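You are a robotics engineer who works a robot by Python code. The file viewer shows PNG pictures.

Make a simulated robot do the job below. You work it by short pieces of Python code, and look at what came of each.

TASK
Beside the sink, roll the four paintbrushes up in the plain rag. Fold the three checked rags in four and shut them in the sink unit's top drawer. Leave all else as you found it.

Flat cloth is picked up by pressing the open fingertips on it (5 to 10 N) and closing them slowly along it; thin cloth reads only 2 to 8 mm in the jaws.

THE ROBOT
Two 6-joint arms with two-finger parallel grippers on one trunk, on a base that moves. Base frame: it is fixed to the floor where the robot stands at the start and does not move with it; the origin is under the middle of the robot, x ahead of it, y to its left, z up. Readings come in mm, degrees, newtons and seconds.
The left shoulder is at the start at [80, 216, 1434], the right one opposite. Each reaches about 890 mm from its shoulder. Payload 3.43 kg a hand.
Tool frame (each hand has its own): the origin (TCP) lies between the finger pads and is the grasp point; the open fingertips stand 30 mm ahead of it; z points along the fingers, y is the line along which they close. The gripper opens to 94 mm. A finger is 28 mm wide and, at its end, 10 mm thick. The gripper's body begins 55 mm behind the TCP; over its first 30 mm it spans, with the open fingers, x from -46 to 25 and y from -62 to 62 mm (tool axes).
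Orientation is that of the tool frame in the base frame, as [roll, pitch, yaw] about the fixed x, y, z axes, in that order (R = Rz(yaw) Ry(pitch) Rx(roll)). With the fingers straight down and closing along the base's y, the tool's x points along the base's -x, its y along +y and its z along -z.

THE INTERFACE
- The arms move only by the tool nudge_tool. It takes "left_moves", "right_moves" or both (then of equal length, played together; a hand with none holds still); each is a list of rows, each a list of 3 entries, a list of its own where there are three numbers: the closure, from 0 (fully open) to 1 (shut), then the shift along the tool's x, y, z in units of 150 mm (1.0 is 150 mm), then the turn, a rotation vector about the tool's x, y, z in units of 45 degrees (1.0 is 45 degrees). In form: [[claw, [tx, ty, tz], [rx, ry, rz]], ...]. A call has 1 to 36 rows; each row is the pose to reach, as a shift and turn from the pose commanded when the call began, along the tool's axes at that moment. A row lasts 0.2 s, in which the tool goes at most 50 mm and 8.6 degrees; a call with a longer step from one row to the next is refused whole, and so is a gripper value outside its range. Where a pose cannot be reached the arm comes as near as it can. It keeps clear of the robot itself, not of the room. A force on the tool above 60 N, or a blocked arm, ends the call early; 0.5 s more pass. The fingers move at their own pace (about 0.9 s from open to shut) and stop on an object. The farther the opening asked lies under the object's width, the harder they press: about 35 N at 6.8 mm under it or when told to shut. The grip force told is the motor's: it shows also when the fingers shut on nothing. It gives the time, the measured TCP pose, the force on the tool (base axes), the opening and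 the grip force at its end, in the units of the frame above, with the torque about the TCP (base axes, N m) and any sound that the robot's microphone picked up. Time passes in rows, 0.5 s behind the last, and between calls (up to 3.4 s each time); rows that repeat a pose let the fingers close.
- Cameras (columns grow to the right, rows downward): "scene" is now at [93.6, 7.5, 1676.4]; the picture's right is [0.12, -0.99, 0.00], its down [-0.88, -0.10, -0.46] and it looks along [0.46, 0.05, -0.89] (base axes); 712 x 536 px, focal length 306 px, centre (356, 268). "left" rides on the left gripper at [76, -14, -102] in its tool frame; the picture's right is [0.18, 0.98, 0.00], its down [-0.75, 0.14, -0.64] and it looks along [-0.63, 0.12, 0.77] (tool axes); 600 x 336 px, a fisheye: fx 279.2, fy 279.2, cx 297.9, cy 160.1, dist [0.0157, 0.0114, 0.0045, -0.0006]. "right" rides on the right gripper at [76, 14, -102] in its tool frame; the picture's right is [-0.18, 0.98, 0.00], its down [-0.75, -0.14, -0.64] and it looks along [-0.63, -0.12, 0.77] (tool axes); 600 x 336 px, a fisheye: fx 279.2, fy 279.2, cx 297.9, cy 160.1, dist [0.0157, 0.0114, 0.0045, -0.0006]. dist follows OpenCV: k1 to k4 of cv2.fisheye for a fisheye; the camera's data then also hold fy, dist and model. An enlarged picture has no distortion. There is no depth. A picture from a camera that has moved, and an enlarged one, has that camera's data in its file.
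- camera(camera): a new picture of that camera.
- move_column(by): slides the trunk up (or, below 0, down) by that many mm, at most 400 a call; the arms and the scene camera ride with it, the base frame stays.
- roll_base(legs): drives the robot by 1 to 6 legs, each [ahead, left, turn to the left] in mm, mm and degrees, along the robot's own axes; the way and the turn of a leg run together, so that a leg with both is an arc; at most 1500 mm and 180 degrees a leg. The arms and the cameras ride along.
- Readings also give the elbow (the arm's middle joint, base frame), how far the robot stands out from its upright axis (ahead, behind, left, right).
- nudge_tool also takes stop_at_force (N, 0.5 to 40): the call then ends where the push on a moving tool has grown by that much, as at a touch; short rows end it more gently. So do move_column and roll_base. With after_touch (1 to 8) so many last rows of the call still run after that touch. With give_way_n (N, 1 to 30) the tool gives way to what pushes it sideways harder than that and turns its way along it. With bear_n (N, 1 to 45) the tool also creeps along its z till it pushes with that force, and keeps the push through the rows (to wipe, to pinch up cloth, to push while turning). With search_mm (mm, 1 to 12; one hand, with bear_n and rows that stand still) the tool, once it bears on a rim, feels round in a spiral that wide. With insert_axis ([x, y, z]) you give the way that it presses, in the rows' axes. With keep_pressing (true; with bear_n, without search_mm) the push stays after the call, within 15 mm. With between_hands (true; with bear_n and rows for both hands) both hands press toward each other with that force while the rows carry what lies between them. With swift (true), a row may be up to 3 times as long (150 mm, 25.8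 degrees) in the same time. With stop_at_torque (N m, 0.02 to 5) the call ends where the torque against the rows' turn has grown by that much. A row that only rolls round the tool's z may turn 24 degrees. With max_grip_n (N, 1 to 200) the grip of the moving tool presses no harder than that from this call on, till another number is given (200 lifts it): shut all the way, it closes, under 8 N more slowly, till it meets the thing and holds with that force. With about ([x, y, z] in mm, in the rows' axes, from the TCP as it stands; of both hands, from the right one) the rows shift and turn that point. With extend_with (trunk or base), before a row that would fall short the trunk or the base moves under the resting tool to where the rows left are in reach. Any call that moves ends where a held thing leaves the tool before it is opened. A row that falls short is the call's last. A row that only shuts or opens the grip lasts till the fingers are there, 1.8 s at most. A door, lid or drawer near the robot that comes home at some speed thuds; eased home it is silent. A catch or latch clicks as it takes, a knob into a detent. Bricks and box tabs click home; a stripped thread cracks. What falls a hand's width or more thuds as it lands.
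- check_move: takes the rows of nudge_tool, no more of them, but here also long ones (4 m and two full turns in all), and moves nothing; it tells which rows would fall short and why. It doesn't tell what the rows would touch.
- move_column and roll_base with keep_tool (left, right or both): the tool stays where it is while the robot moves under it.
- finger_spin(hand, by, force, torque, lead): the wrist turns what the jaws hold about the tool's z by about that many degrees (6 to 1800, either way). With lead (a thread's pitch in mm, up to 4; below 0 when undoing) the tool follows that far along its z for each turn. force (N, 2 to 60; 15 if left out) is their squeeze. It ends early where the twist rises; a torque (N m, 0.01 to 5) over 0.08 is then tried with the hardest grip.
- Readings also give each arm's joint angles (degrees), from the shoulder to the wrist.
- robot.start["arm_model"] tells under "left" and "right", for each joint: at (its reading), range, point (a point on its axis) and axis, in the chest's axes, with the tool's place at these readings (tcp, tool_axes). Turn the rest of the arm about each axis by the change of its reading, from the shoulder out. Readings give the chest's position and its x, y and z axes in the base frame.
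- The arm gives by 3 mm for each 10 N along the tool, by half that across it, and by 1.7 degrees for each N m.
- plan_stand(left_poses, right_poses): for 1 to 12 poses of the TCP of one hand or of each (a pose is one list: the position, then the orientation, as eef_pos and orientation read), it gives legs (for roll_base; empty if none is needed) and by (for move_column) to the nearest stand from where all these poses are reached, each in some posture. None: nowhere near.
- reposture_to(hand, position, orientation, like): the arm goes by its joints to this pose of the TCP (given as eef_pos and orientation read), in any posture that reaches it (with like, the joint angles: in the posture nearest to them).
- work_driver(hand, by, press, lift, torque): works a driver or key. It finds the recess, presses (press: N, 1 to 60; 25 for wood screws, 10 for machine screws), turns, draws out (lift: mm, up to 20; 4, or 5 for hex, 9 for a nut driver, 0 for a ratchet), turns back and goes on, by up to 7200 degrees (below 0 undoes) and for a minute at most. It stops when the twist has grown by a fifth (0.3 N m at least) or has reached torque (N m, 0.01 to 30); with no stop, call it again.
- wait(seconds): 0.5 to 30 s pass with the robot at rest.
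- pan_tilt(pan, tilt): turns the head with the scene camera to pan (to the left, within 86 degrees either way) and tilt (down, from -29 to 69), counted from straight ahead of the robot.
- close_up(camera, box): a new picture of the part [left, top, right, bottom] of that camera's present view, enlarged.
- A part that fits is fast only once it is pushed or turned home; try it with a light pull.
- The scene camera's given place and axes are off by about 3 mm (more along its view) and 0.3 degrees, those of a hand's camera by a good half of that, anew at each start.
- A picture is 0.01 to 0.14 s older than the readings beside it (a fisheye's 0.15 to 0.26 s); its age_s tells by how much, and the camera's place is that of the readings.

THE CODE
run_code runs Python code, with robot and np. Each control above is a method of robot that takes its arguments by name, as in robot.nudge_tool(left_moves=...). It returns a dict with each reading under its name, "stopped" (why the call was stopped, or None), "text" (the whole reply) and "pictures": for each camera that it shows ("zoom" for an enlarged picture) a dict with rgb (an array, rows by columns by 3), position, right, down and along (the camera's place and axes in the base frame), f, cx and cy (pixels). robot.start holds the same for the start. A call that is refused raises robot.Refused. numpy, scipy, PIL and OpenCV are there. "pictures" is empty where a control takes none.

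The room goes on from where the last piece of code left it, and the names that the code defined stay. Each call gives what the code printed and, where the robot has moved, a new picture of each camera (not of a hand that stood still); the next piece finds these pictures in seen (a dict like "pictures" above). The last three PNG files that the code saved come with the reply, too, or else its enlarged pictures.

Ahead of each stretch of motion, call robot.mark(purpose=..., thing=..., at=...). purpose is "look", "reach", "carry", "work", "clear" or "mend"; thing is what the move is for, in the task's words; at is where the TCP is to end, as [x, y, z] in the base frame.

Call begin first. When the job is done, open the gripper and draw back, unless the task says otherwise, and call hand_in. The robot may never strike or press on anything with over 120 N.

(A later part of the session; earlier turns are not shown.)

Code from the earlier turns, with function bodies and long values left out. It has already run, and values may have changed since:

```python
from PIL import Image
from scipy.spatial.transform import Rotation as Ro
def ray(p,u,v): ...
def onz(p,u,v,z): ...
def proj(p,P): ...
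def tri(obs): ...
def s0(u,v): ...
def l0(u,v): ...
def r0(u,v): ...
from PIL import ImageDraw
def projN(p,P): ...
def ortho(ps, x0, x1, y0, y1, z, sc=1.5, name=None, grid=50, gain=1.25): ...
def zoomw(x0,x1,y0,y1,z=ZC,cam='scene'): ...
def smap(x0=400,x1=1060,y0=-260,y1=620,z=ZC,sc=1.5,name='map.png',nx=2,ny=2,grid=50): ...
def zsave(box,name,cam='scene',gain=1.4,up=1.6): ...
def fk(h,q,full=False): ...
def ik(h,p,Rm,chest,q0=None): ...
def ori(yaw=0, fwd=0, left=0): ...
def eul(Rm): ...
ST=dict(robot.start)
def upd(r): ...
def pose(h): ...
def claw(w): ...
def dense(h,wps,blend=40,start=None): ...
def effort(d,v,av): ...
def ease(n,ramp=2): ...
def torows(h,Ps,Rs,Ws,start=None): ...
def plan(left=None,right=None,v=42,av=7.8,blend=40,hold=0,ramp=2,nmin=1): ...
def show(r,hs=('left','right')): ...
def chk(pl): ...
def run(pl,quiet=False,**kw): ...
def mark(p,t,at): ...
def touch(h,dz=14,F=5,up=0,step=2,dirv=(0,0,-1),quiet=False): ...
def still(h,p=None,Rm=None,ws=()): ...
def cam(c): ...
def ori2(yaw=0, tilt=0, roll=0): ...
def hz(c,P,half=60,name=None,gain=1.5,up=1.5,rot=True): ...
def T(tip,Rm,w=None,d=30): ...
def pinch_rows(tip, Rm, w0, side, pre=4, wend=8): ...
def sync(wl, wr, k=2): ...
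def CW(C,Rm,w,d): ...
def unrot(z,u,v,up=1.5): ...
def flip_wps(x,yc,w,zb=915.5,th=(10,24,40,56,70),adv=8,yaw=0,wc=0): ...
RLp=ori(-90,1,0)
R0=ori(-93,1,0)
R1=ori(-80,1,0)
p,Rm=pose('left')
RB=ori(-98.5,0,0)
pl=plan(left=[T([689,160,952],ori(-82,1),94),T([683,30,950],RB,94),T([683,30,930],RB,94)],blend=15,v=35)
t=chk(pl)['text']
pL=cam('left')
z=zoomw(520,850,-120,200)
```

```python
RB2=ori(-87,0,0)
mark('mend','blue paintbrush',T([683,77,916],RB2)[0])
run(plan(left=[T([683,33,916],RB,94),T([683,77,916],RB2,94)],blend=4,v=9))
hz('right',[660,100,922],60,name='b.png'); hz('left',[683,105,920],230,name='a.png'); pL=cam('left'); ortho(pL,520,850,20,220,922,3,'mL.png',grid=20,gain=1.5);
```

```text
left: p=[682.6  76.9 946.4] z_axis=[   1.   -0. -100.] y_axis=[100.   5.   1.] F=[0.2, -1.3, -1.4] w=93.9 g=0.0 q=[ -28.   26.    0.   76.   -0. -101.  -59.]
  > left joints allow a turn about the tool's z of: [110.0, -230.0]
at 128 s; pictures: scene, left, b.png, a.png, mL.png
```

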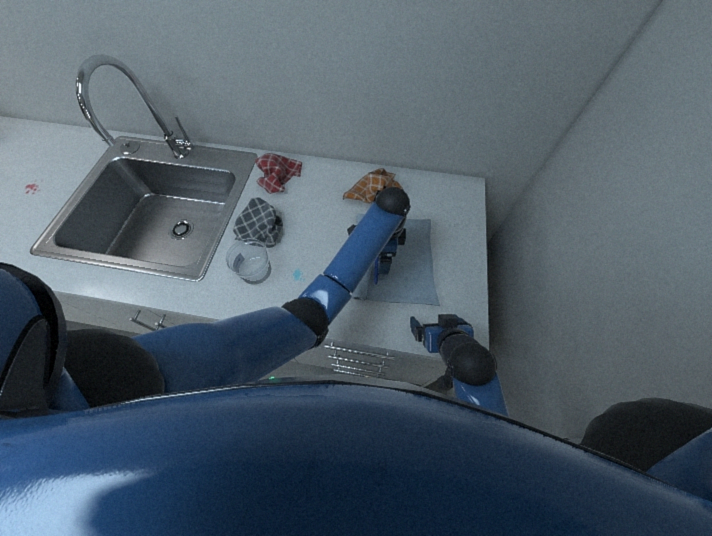

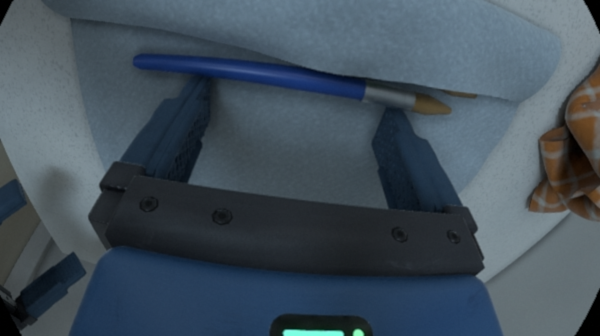

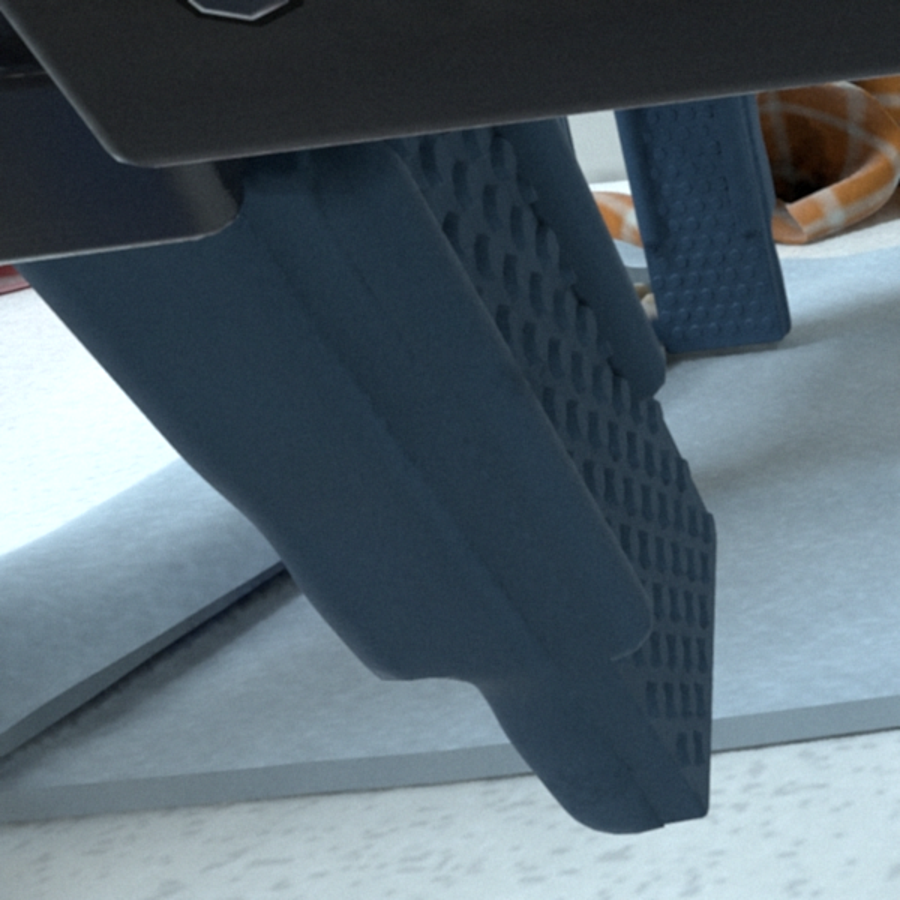

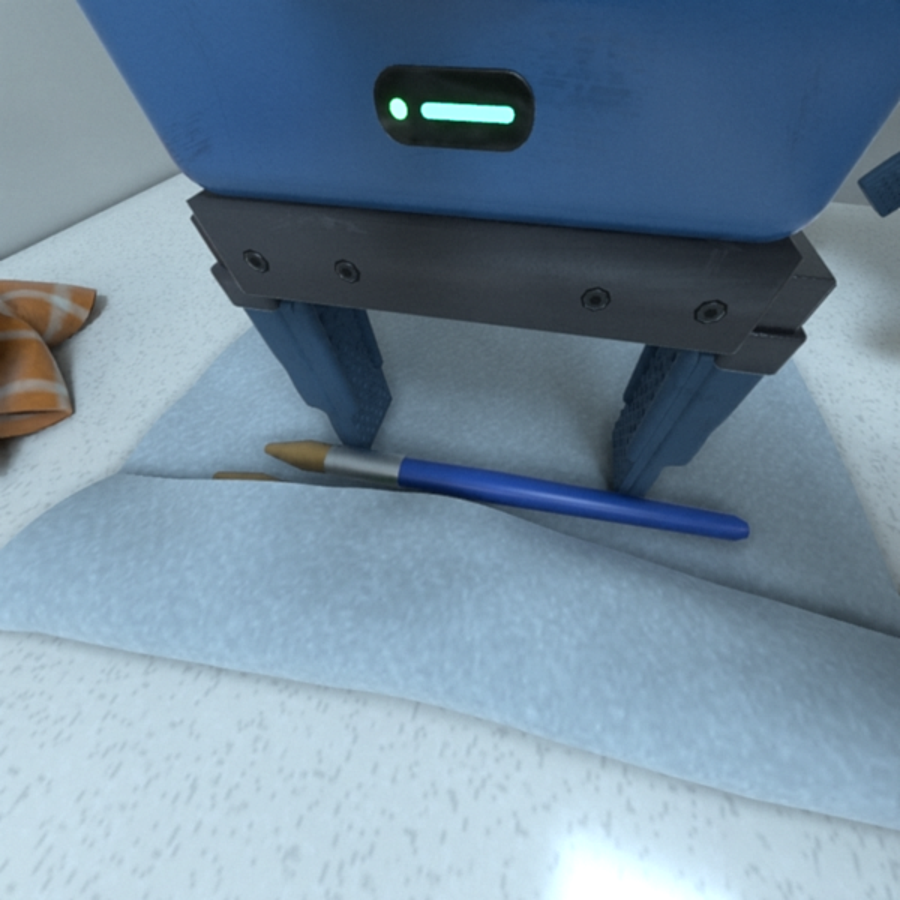

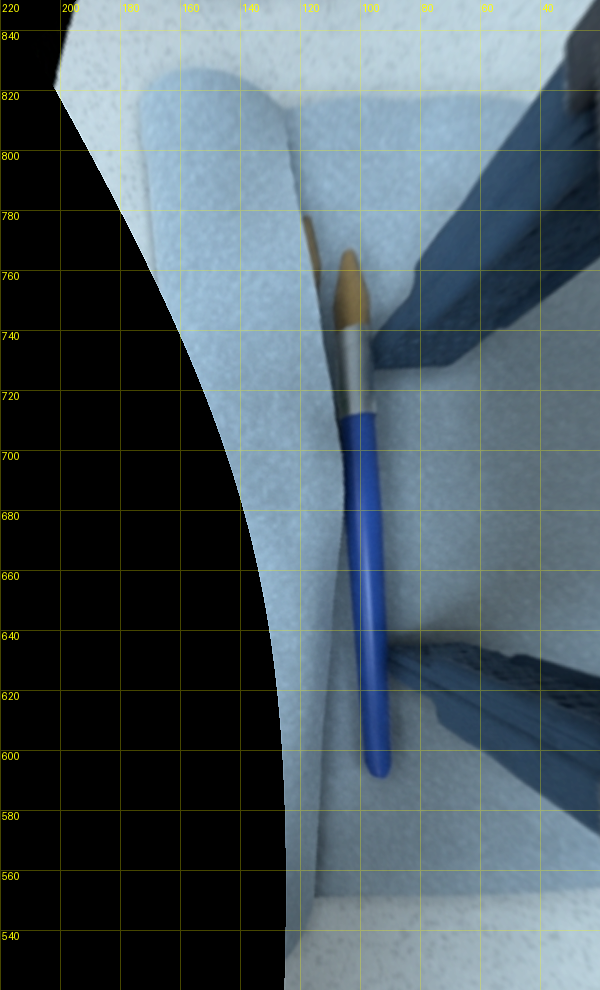

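```python
mark('mend','blue paintbrush',T([683,96,916],ori(-87))[0])
run(plan(left=[T([683,86,916],ori(-77),94),T([683,96,916],ori(-87),94)],blend=2,v=4,av=2.5))
hz('right',[640,115,922],70,name='b.png'); hz('left',[683,115,920],230,name='a.png'); pL=cam('left'); ortho(pL,520,850,20,220,922,3,'mL.png',grid=20,gain=1.5);
```

```text
left: p=[682.8  96.5 945.9] z_axis=[  -0.   -0. -100.] y_axis=[100.   5.  -0.] F=[-0.4, -1.5, -0.9] w=93.9 g=0.0 q=[ -26.   25.    0.   78.    0. -102.  -61.]
  > left joints allow a turn about the tool's z of: [110.0, -230.0]
at 131 s; pictures: scene, left, b.png, a.png, mL.png
```

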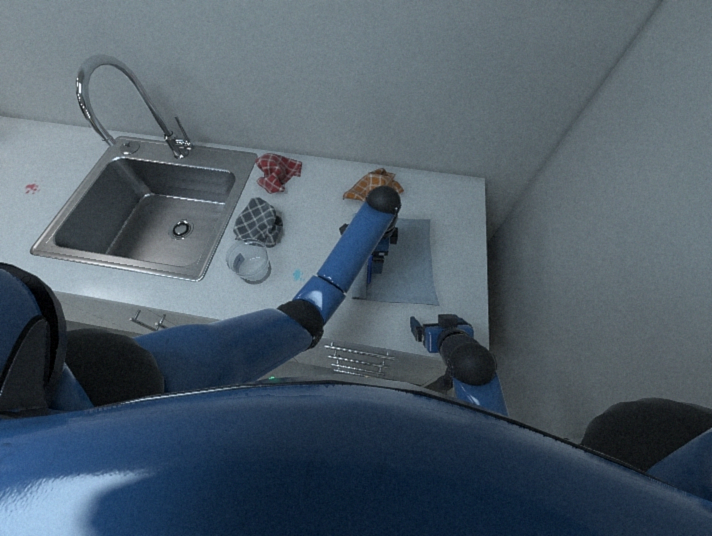

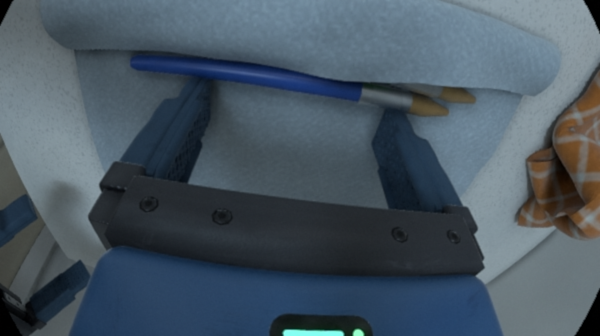

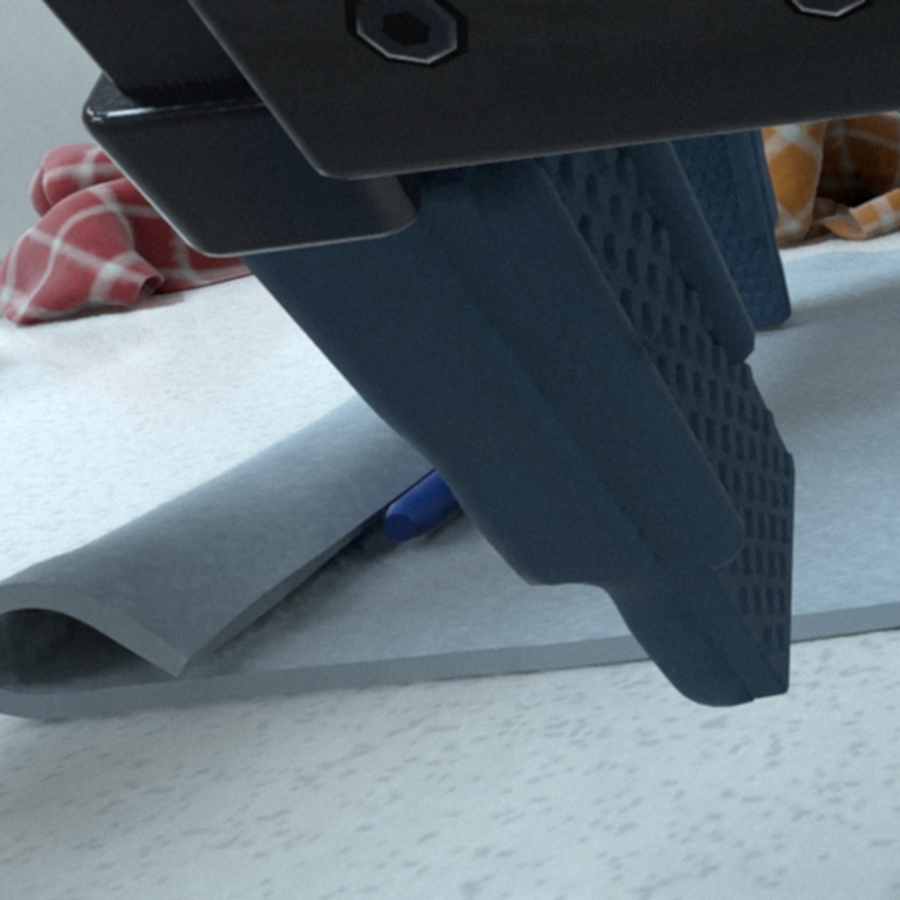

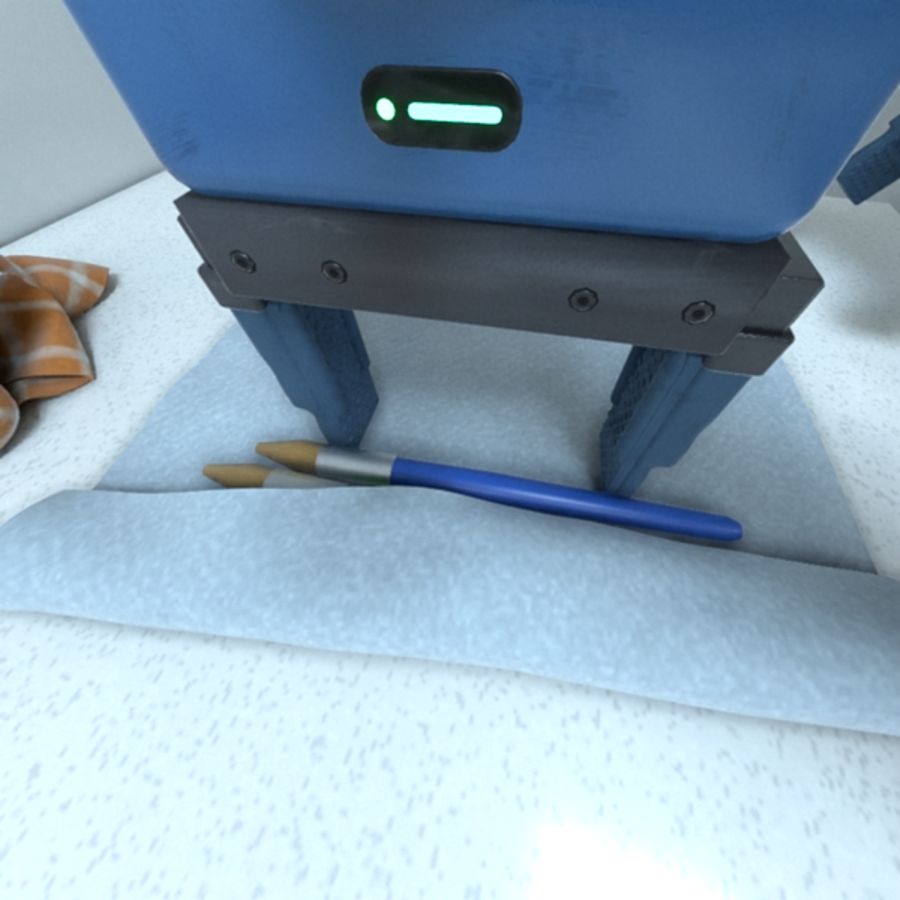

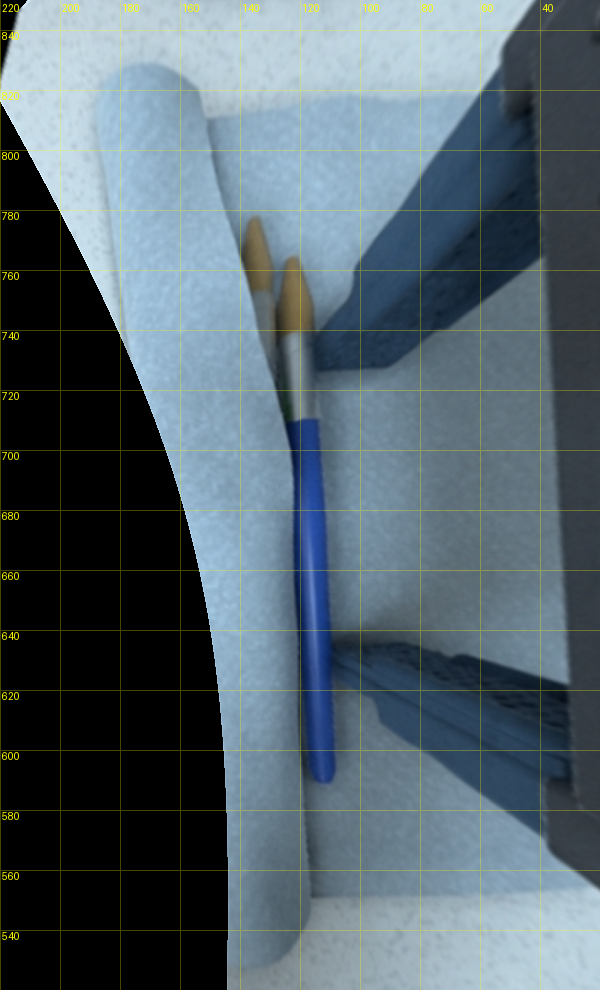

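```python
R0=ori(-84,1,0); R1=ori(-91,1,0)
mark('mend','rag with paintbrushes',T([688,128,927],R1)[0])
pl=plan(left=[T([683,93,922],ori(-87),94),T([684,95,948],ori(-86),94),T([688,160,948],R0,94),T([688,160,926.8],R0,94)],blend=10,v=24,hold=1)
run(pl)
p,Rm=pose('left'); print('tip',p+30*Rm[:,2])
if 1.5<ST['left_force'][2]<14:
    run(plan(left=[(p+[0,-32,0],R1,94)],v=6))
hz('right',[640,105,922],70,name='b.png'); hz('left',[683,115,920],230,name='a.png'); 
z=zoomw(520,850,-120,200); ortho(z,520,850,-120,200,924,3,'map.png',grid=20);
```

```text
left: p=[687.9 159.2 958.3] z_axis=[   2.    0. -100.] y_axis=[99. 10.  2.] F=[-0.2, 0.0, 3.5] w=93.9 g=0.2 q=[ -19.   21.    0.   85.   -1. -105.  -65.]
  > left joints allow a turn about the tool's z of: [100.0, -230.0]
tip [688.5 159.3 928.3]
 left: p=[688.3 127.9 958.6] z_axis=[   2.   -0. -100.] y_axis=[100.  -1.   2.] F=[0.4, 0.3, 3.5] w=93.9 g=0.0 q=[ -22.   23.    0.   82.   -0. -104.  -68.]
  > left joints allow a turn about the tool's z of: [100.0, -240.0]
at 134 s; pictures: scene, left, b.png, a.png, map.png
```

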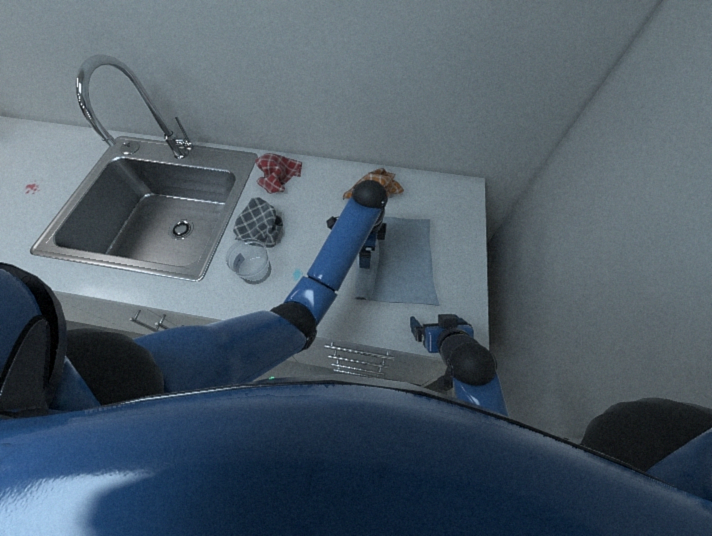

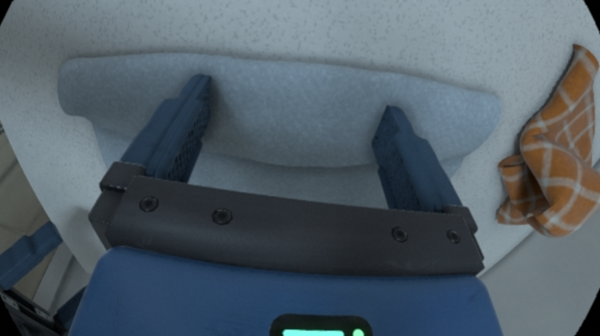

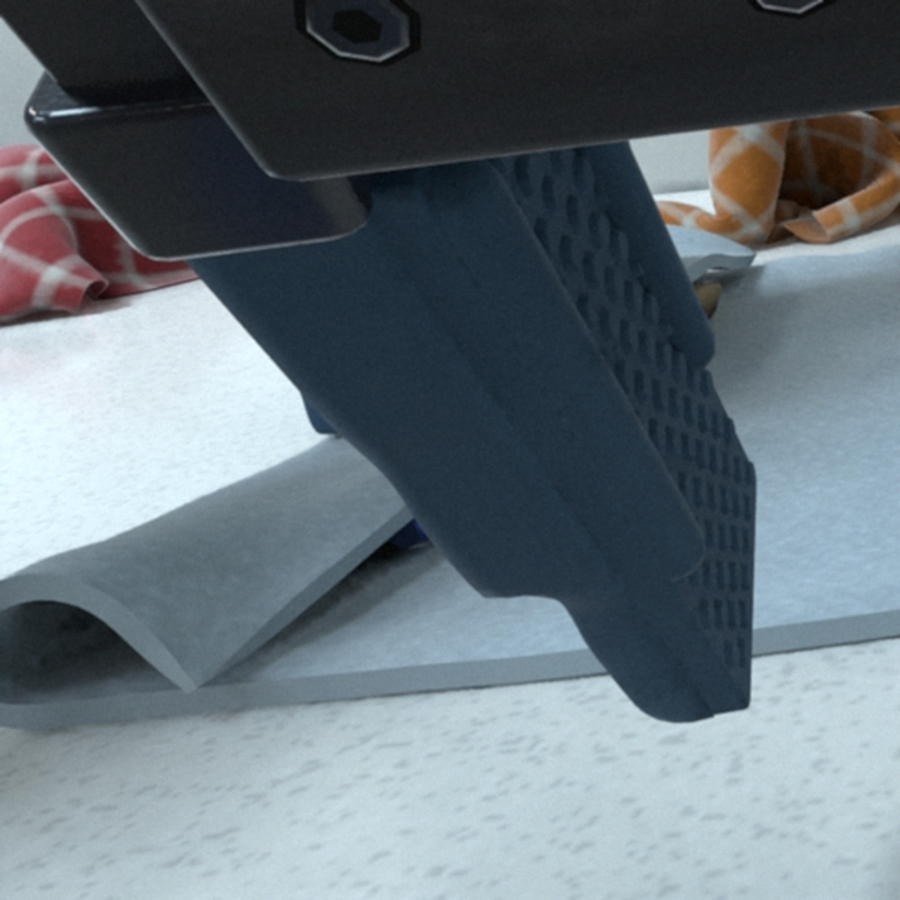

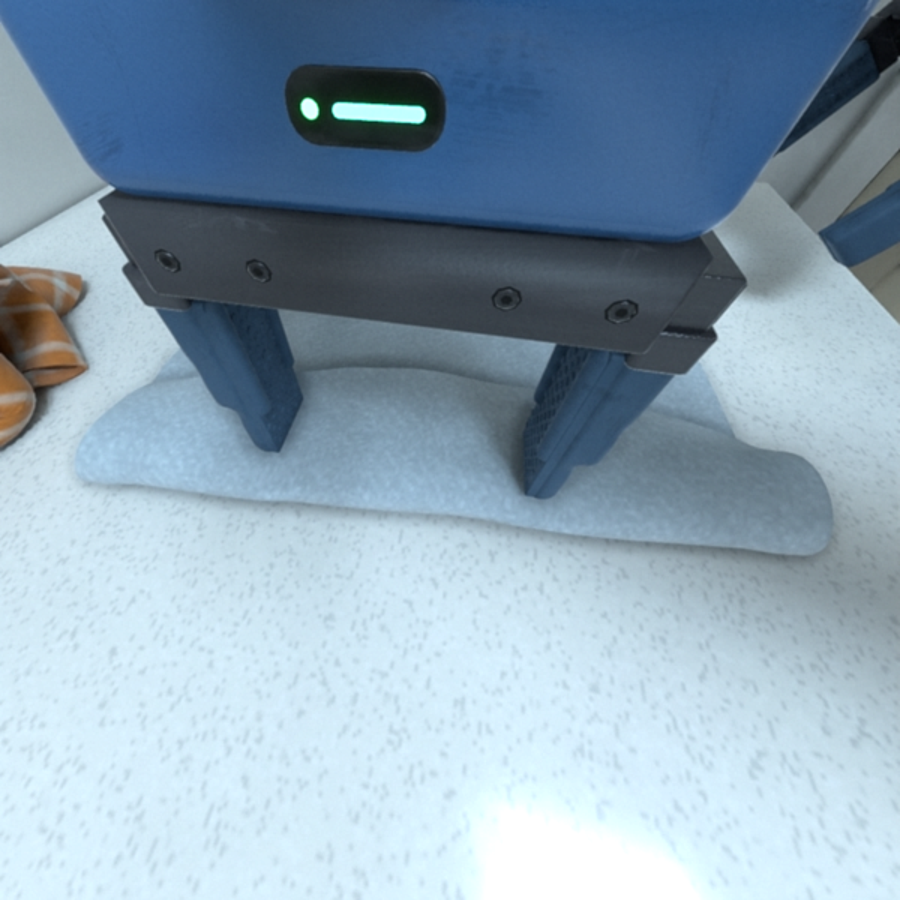

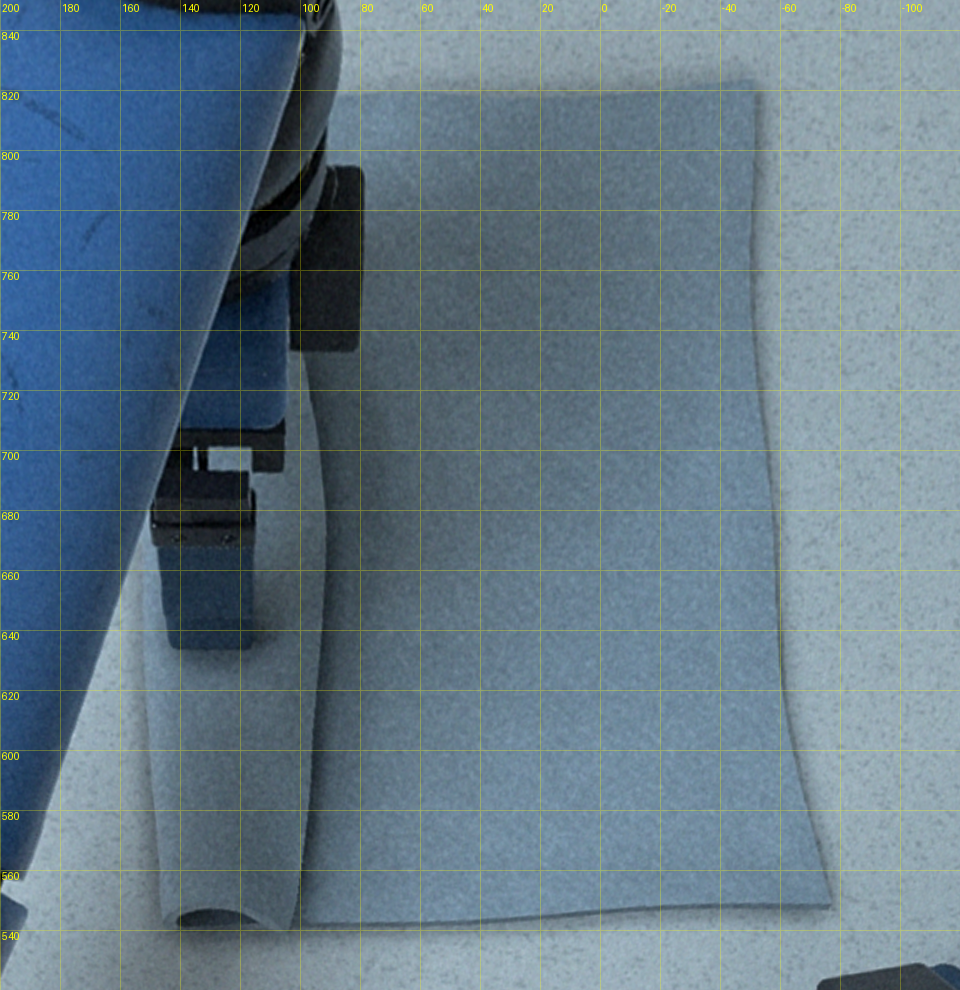

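```python
RG=ori(2,0,-4)
pl=plan(left=[T([688,130,952],ori(-91,1),94),T([690,255,975],ori(-88,0,-25),94)],
        right=[([540,0,1000],ori2(8,22),80),T([684,126,965],RG,64),T([684,126,945],RG,62)],blend=20)
t=chk(pl)['text'];print(len(pl['left'][0]),t)
if 'every row' in t:
    mark('reach','rag with paintbrushes',T([684,126,915],RG)[0]); run(pl)
    pR=cam('right'); ortho(pR,620,800,50,200,926,4,'mR.png',grid=10)
    hz('left',[684,130,925],200,name='a.png')
```

```text
9 every row is in reach
 left: p=[ 690.   267.  1001.1] z_axis=[ -1. -42. -91.] y_axis=[100.   3.  -2.] F=[-0.8, -1.7, -1.7] w=93.9 g=0.1 q=[   5.   19.    0.   92.   27. -112.  -83.]
 right: p=[683.9 128.6 974.8] z_axis=[  -0.   -8. -100.] y_axis=[ -4. 100.  -8.] F=[-1.2, 1.3, -0.2] w=63.4 g=0.0 q=[ -30.   29.    0.   76.   -4. -107.   27.]
  > left joints allow a turn about the tool's z of: [90.0, -250.0]
  > right joints allow a turn about the tool's z of: [140.0, -190.0]
at 136 s; pictures: scene, right, left, mR.png, a.png
```

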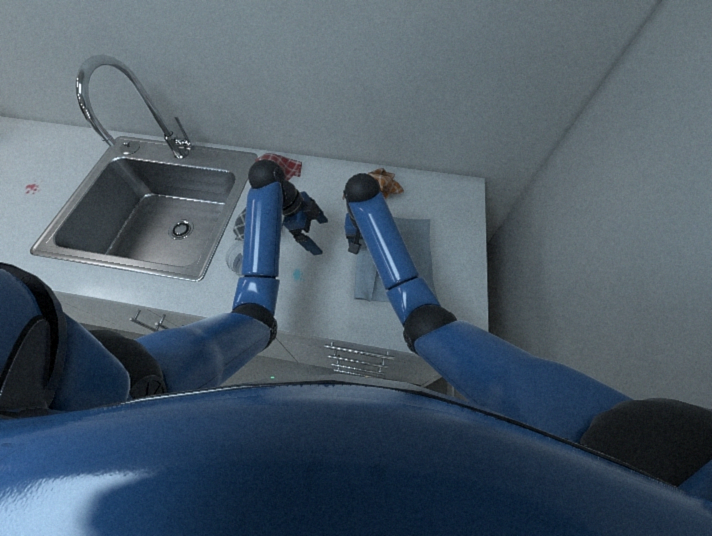

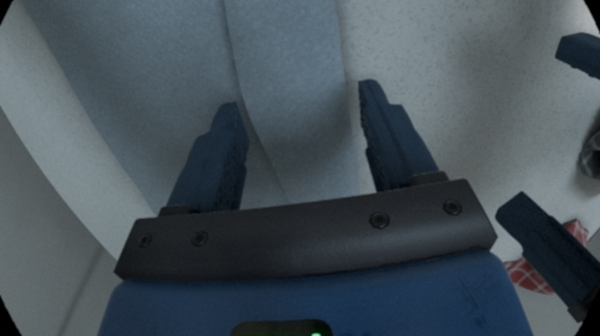

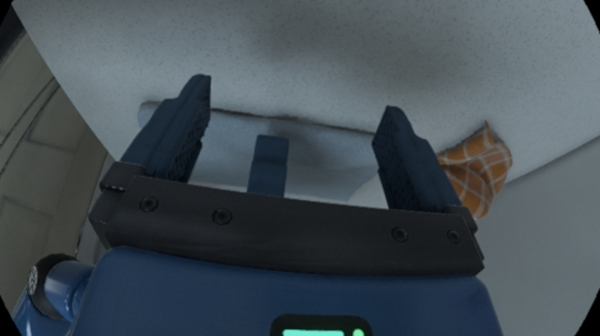

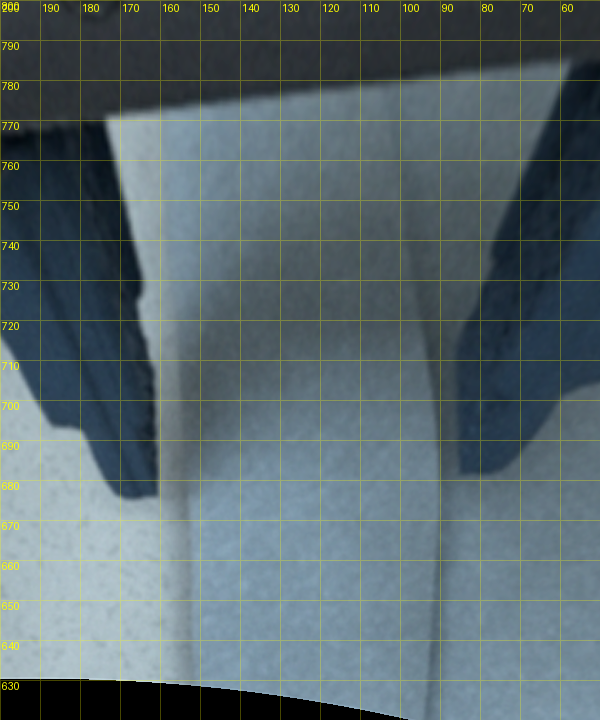

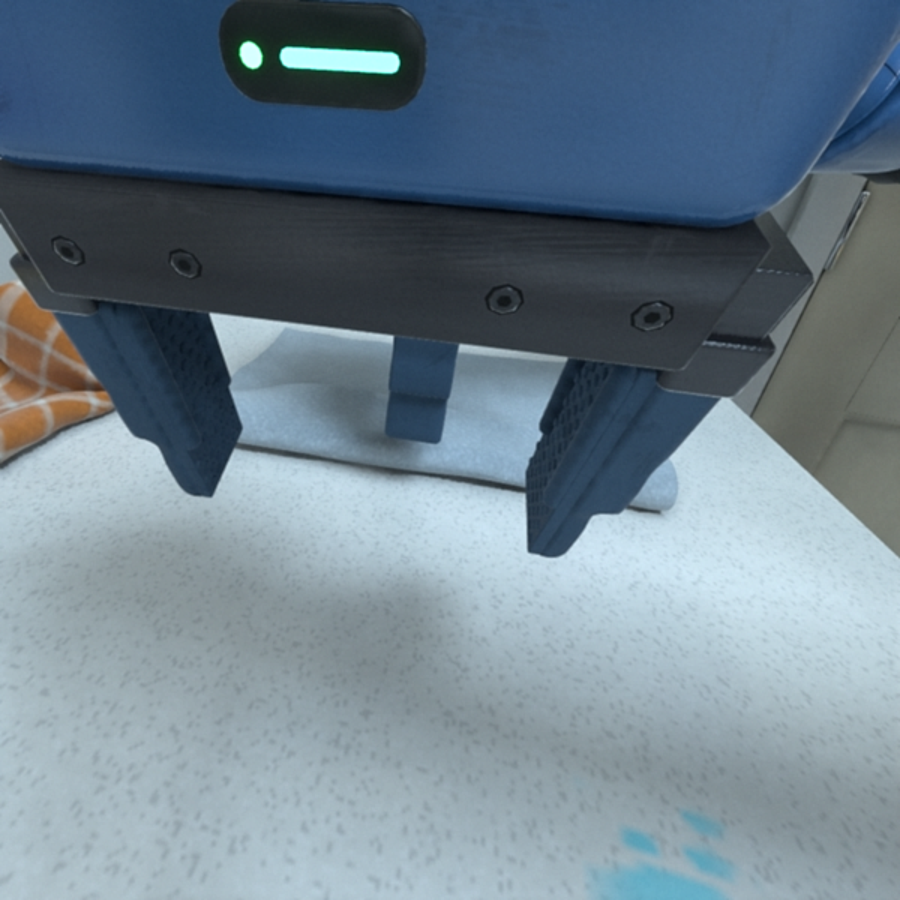

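```python
run(plan(right=[T([684,126.7,914.2],RG,62)],v=10,hold=1),max_grip_n=18)
if ST['right_force'][2]<12:
    mark('work','rag with paintbrushes',T([684,126,914.2],RG)[0])
    run({'right':still('right',ws=[55,0,0])},max_grip_n=18)
    hz('left',[684,130,925],200,name='a.png'); hz('right',[680,126,925],170,name='b.png');
```

```text
right: p=[684.3 129.  944.1] z_axis=[   0.   -7. -100.] y_axis=[ -3. 100.  -7.] F=[-0.3, 0.1, 0.9] w=63.6 g=0.6 q=[ -30.   28.    0.   72.   -4. -102.   28.]
  > right joints allow a turn about the tool's z of: [140.0, -200.0]
 right: p=[684.  129.1 944.3] z_axis=[   0.   -6. -100.] y_axis=[ -3. 100.  -6.] F=[0.8, 0.6, 1.1] w=22.3 g=16.6 q=[ -30.   28.    0.   72.   -3. -102.   27.]
  > right joints allow a turn about the tool's z of: [140.0, -200.0]
at 141 s; pictures: scene, right, a.png, b.png
```

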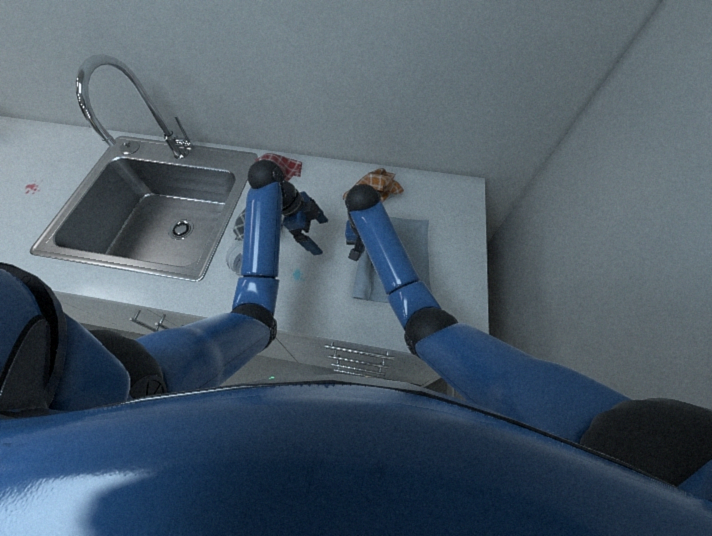

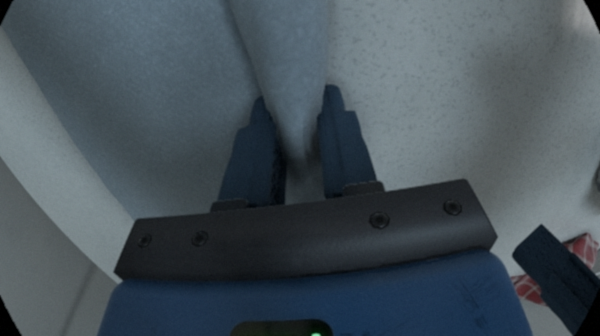

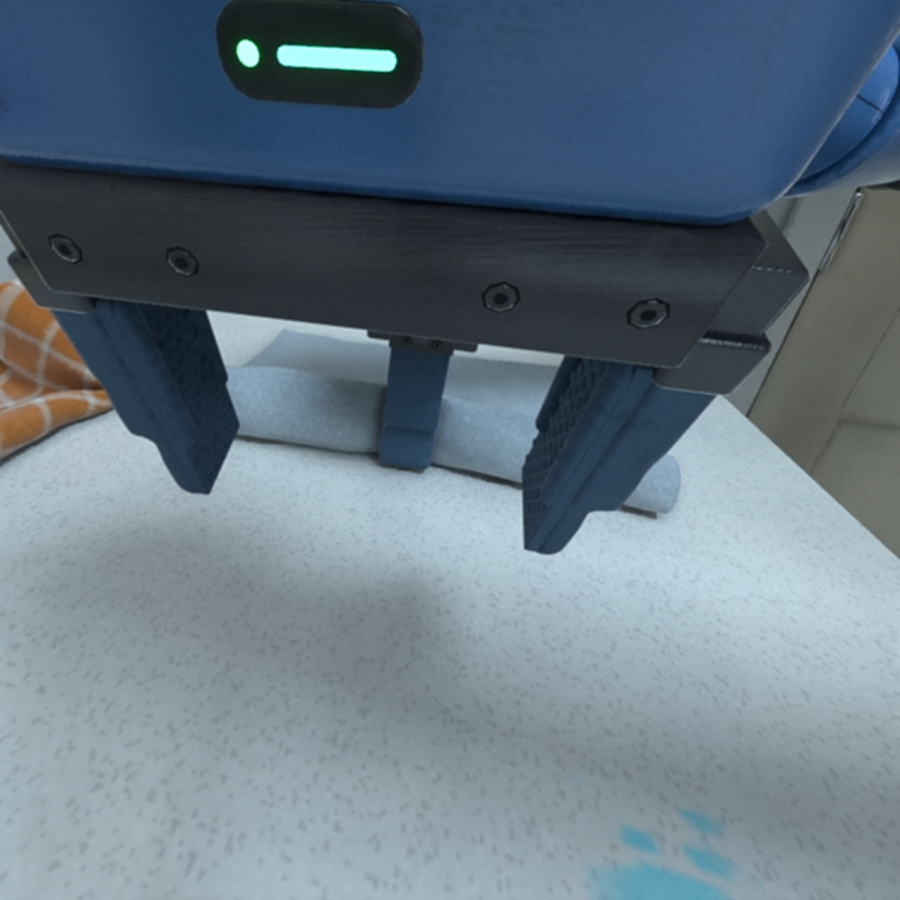

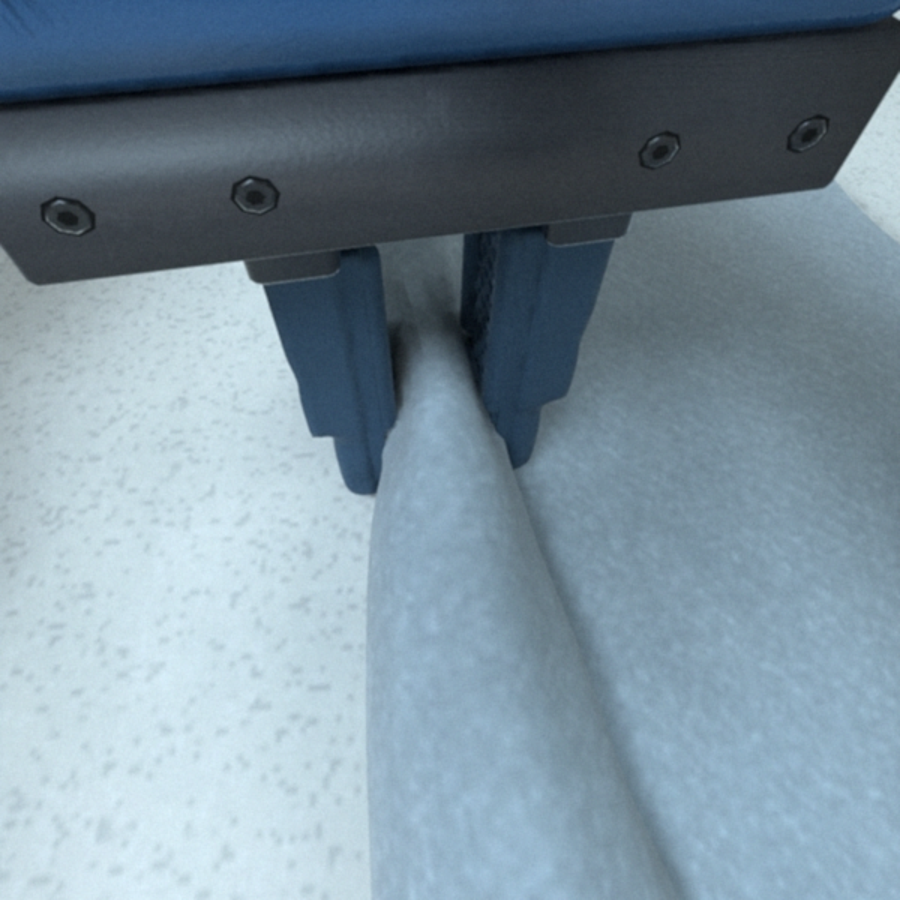

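```python
wps=[T([684,y,z],ori(0,0,a)@Ro.from_euler('z',-2,degrees=True).as_matrix() if False else Ro.from_euler('z',2,degrees=True).as_matrix()@ori(0,0,a),0) for y,z,a in[(127,920,10),(128,927,25),(130,934,41),(133,939,56),(135,942,70)]]
def orr(a,yaw=2,fwd=0): return Ro.from_euler('z',yaw,degrees=True).as_matrix()@ori(0,fwd,a)
RLh=orr(-65)
lw=[T([700,250,985],ori(-55,0,-38),70),T([718,200,975],RLh,42)]
pr=sync(None,wps,3)['right']
pll=plan(left=lw,nmin=15)['left']; print(len(pll[0]))
pl={'left':pll,'right':pr}
t=chk(pl)['text'];print(t)
if 'every row' in t and len(pll[0])==15:
    mark('work','rag with paintbrushes',wps[-1][0]); run(pl,max_grip_n=14)
    hz('left',[690,130,935],200,name='a.png'); hz('right',[660,120,935],200,name='b.png');
    z=zoomw(520,850,-80,240); ortho(z,520,850,-80,240,940,3,'map.png',grid=20);
```

```text
15
every row is in reach
 left: p=[717.2 227.3 987.1] z_axis=[  3. -91. -42.] y_axis=[ -1.  42. -91.] F=[-1.5, -1.1, -0.7] w=42.0 g=0.1 q=[ 12.  22.   0.  67.  65. -98.  -4.]
 right: p=[686.3 106.4 952.1] z_axis=[ -4.  94. -34.] y_axis=[-1. 34. 94.] F=[-1.9, 0.8, -0.9] w=22.1 g=15.4 q=[ -4.  19.   0.  62.  70. -86.  -7.]
  > left joints allow a turn about the tool's z of: [160.0, -170.0]
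  > right joints allow a turn about the tool's z of: [180.0, -160.0]
at 145 s; pictures: scene, right, left, a.png, b.png, map.png
```

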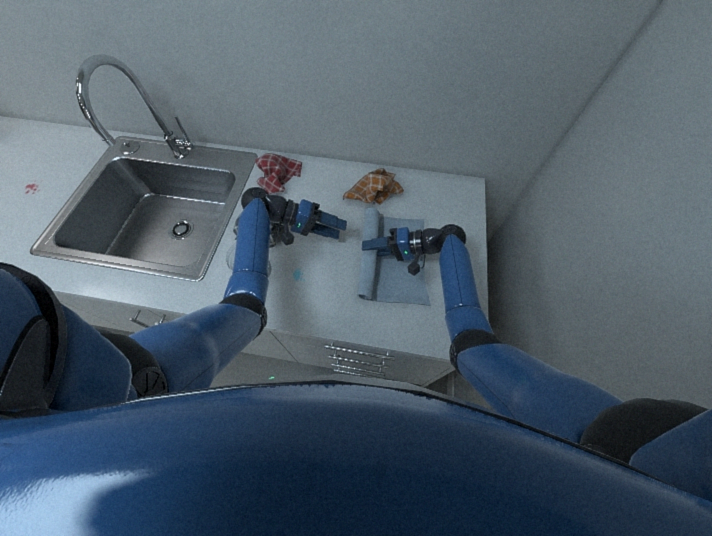

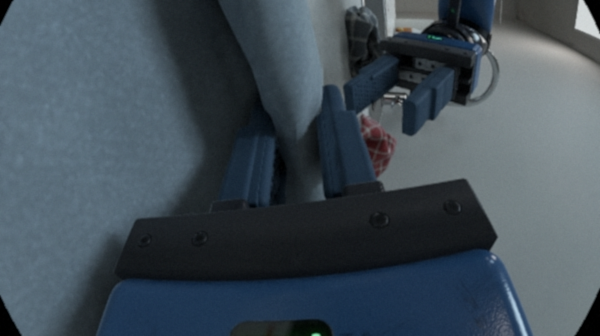

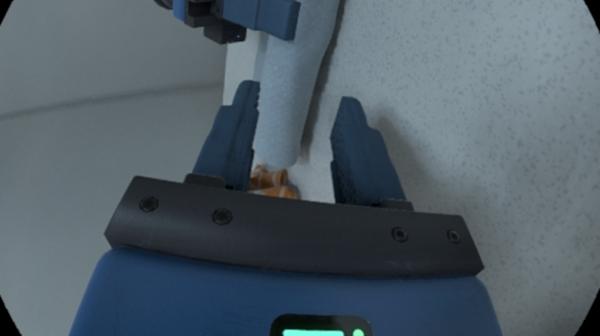

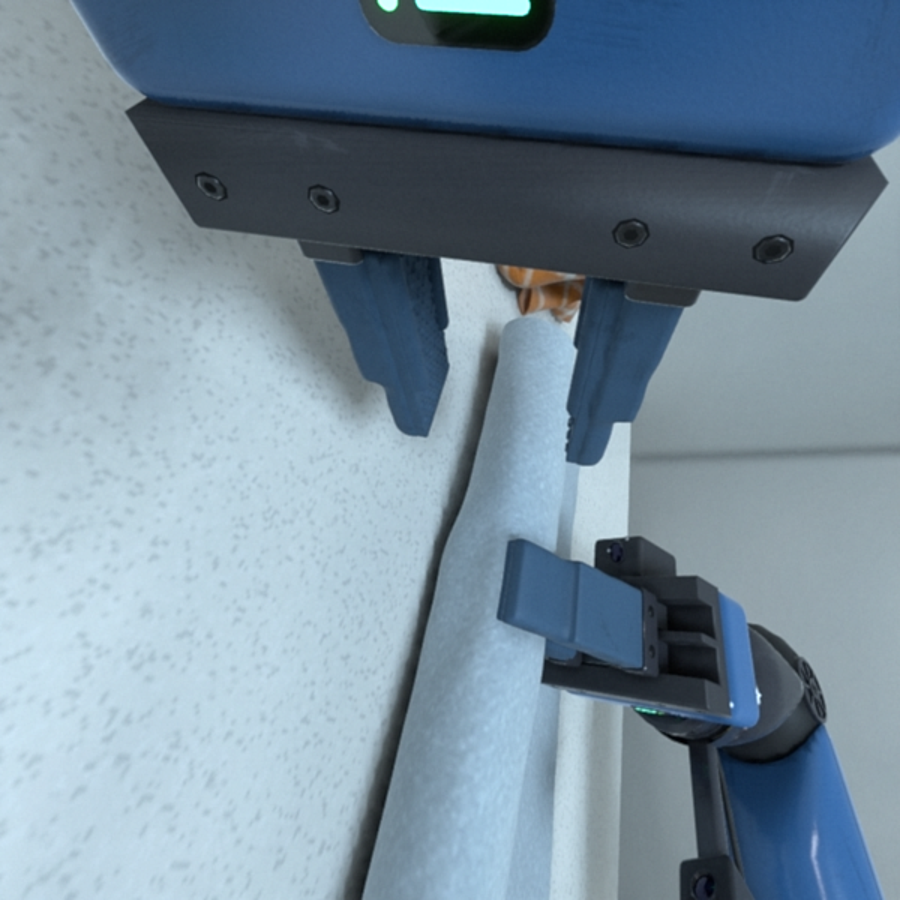

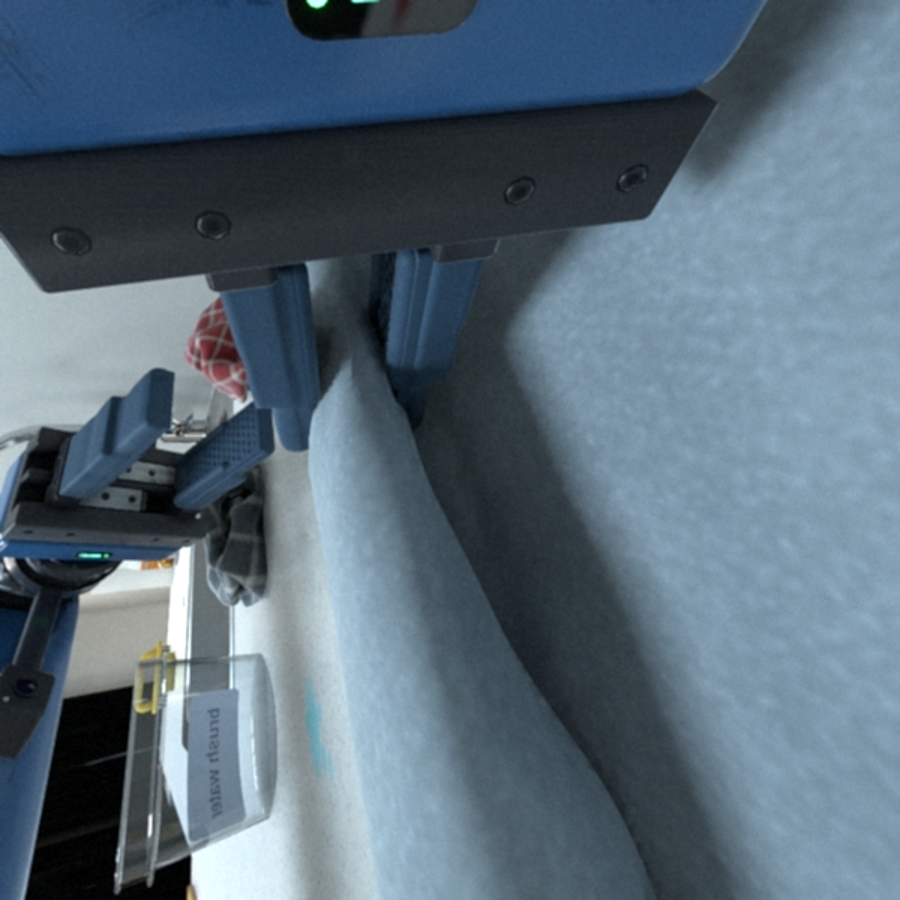

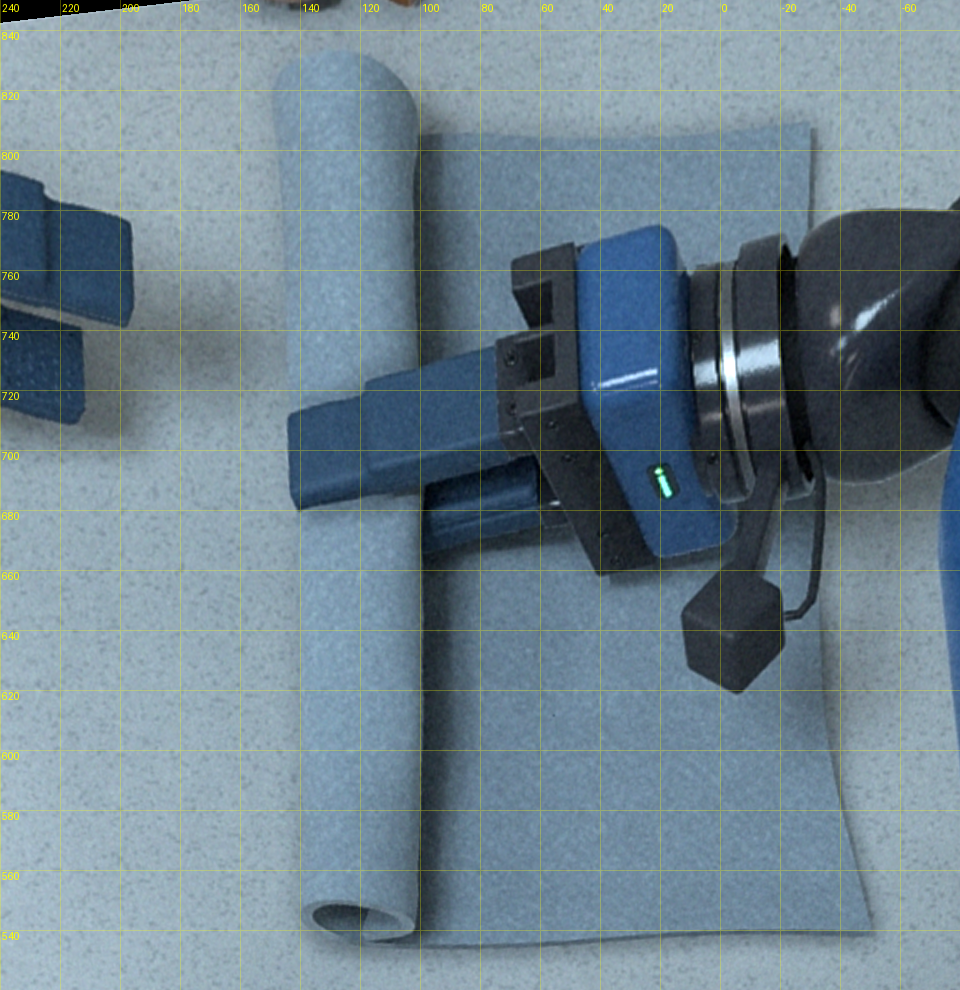

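```python
pL=cam('left'); zl=hz('left',[720,130,935],110,name='a.png')
I=Image.open('a.png'); D=ImageDraw.Draw(I); H,W=zl['rgb'].shape[:2]
def mk(z,P,D,col,txt='',up=1.5,rot=True):
    u,v=proj(z,P); H,W=z['rgb'].shape[:2]
    if rot: u,v=W-1-u,H-1-v
    D.ellipse([u*up-3,v*up-3,u*up+3,v*up+3],outline=col); D.text((u*up+4,v*up),txt,fill=col)
for x in(660,720,780):
    for z_ in(910,920,930,940,950,960): mk(zl,[x,130,z_],D,(255,0,0),str(z_))
I.save('a.png')
```

```text
at 145 s; pictures: a.png
```

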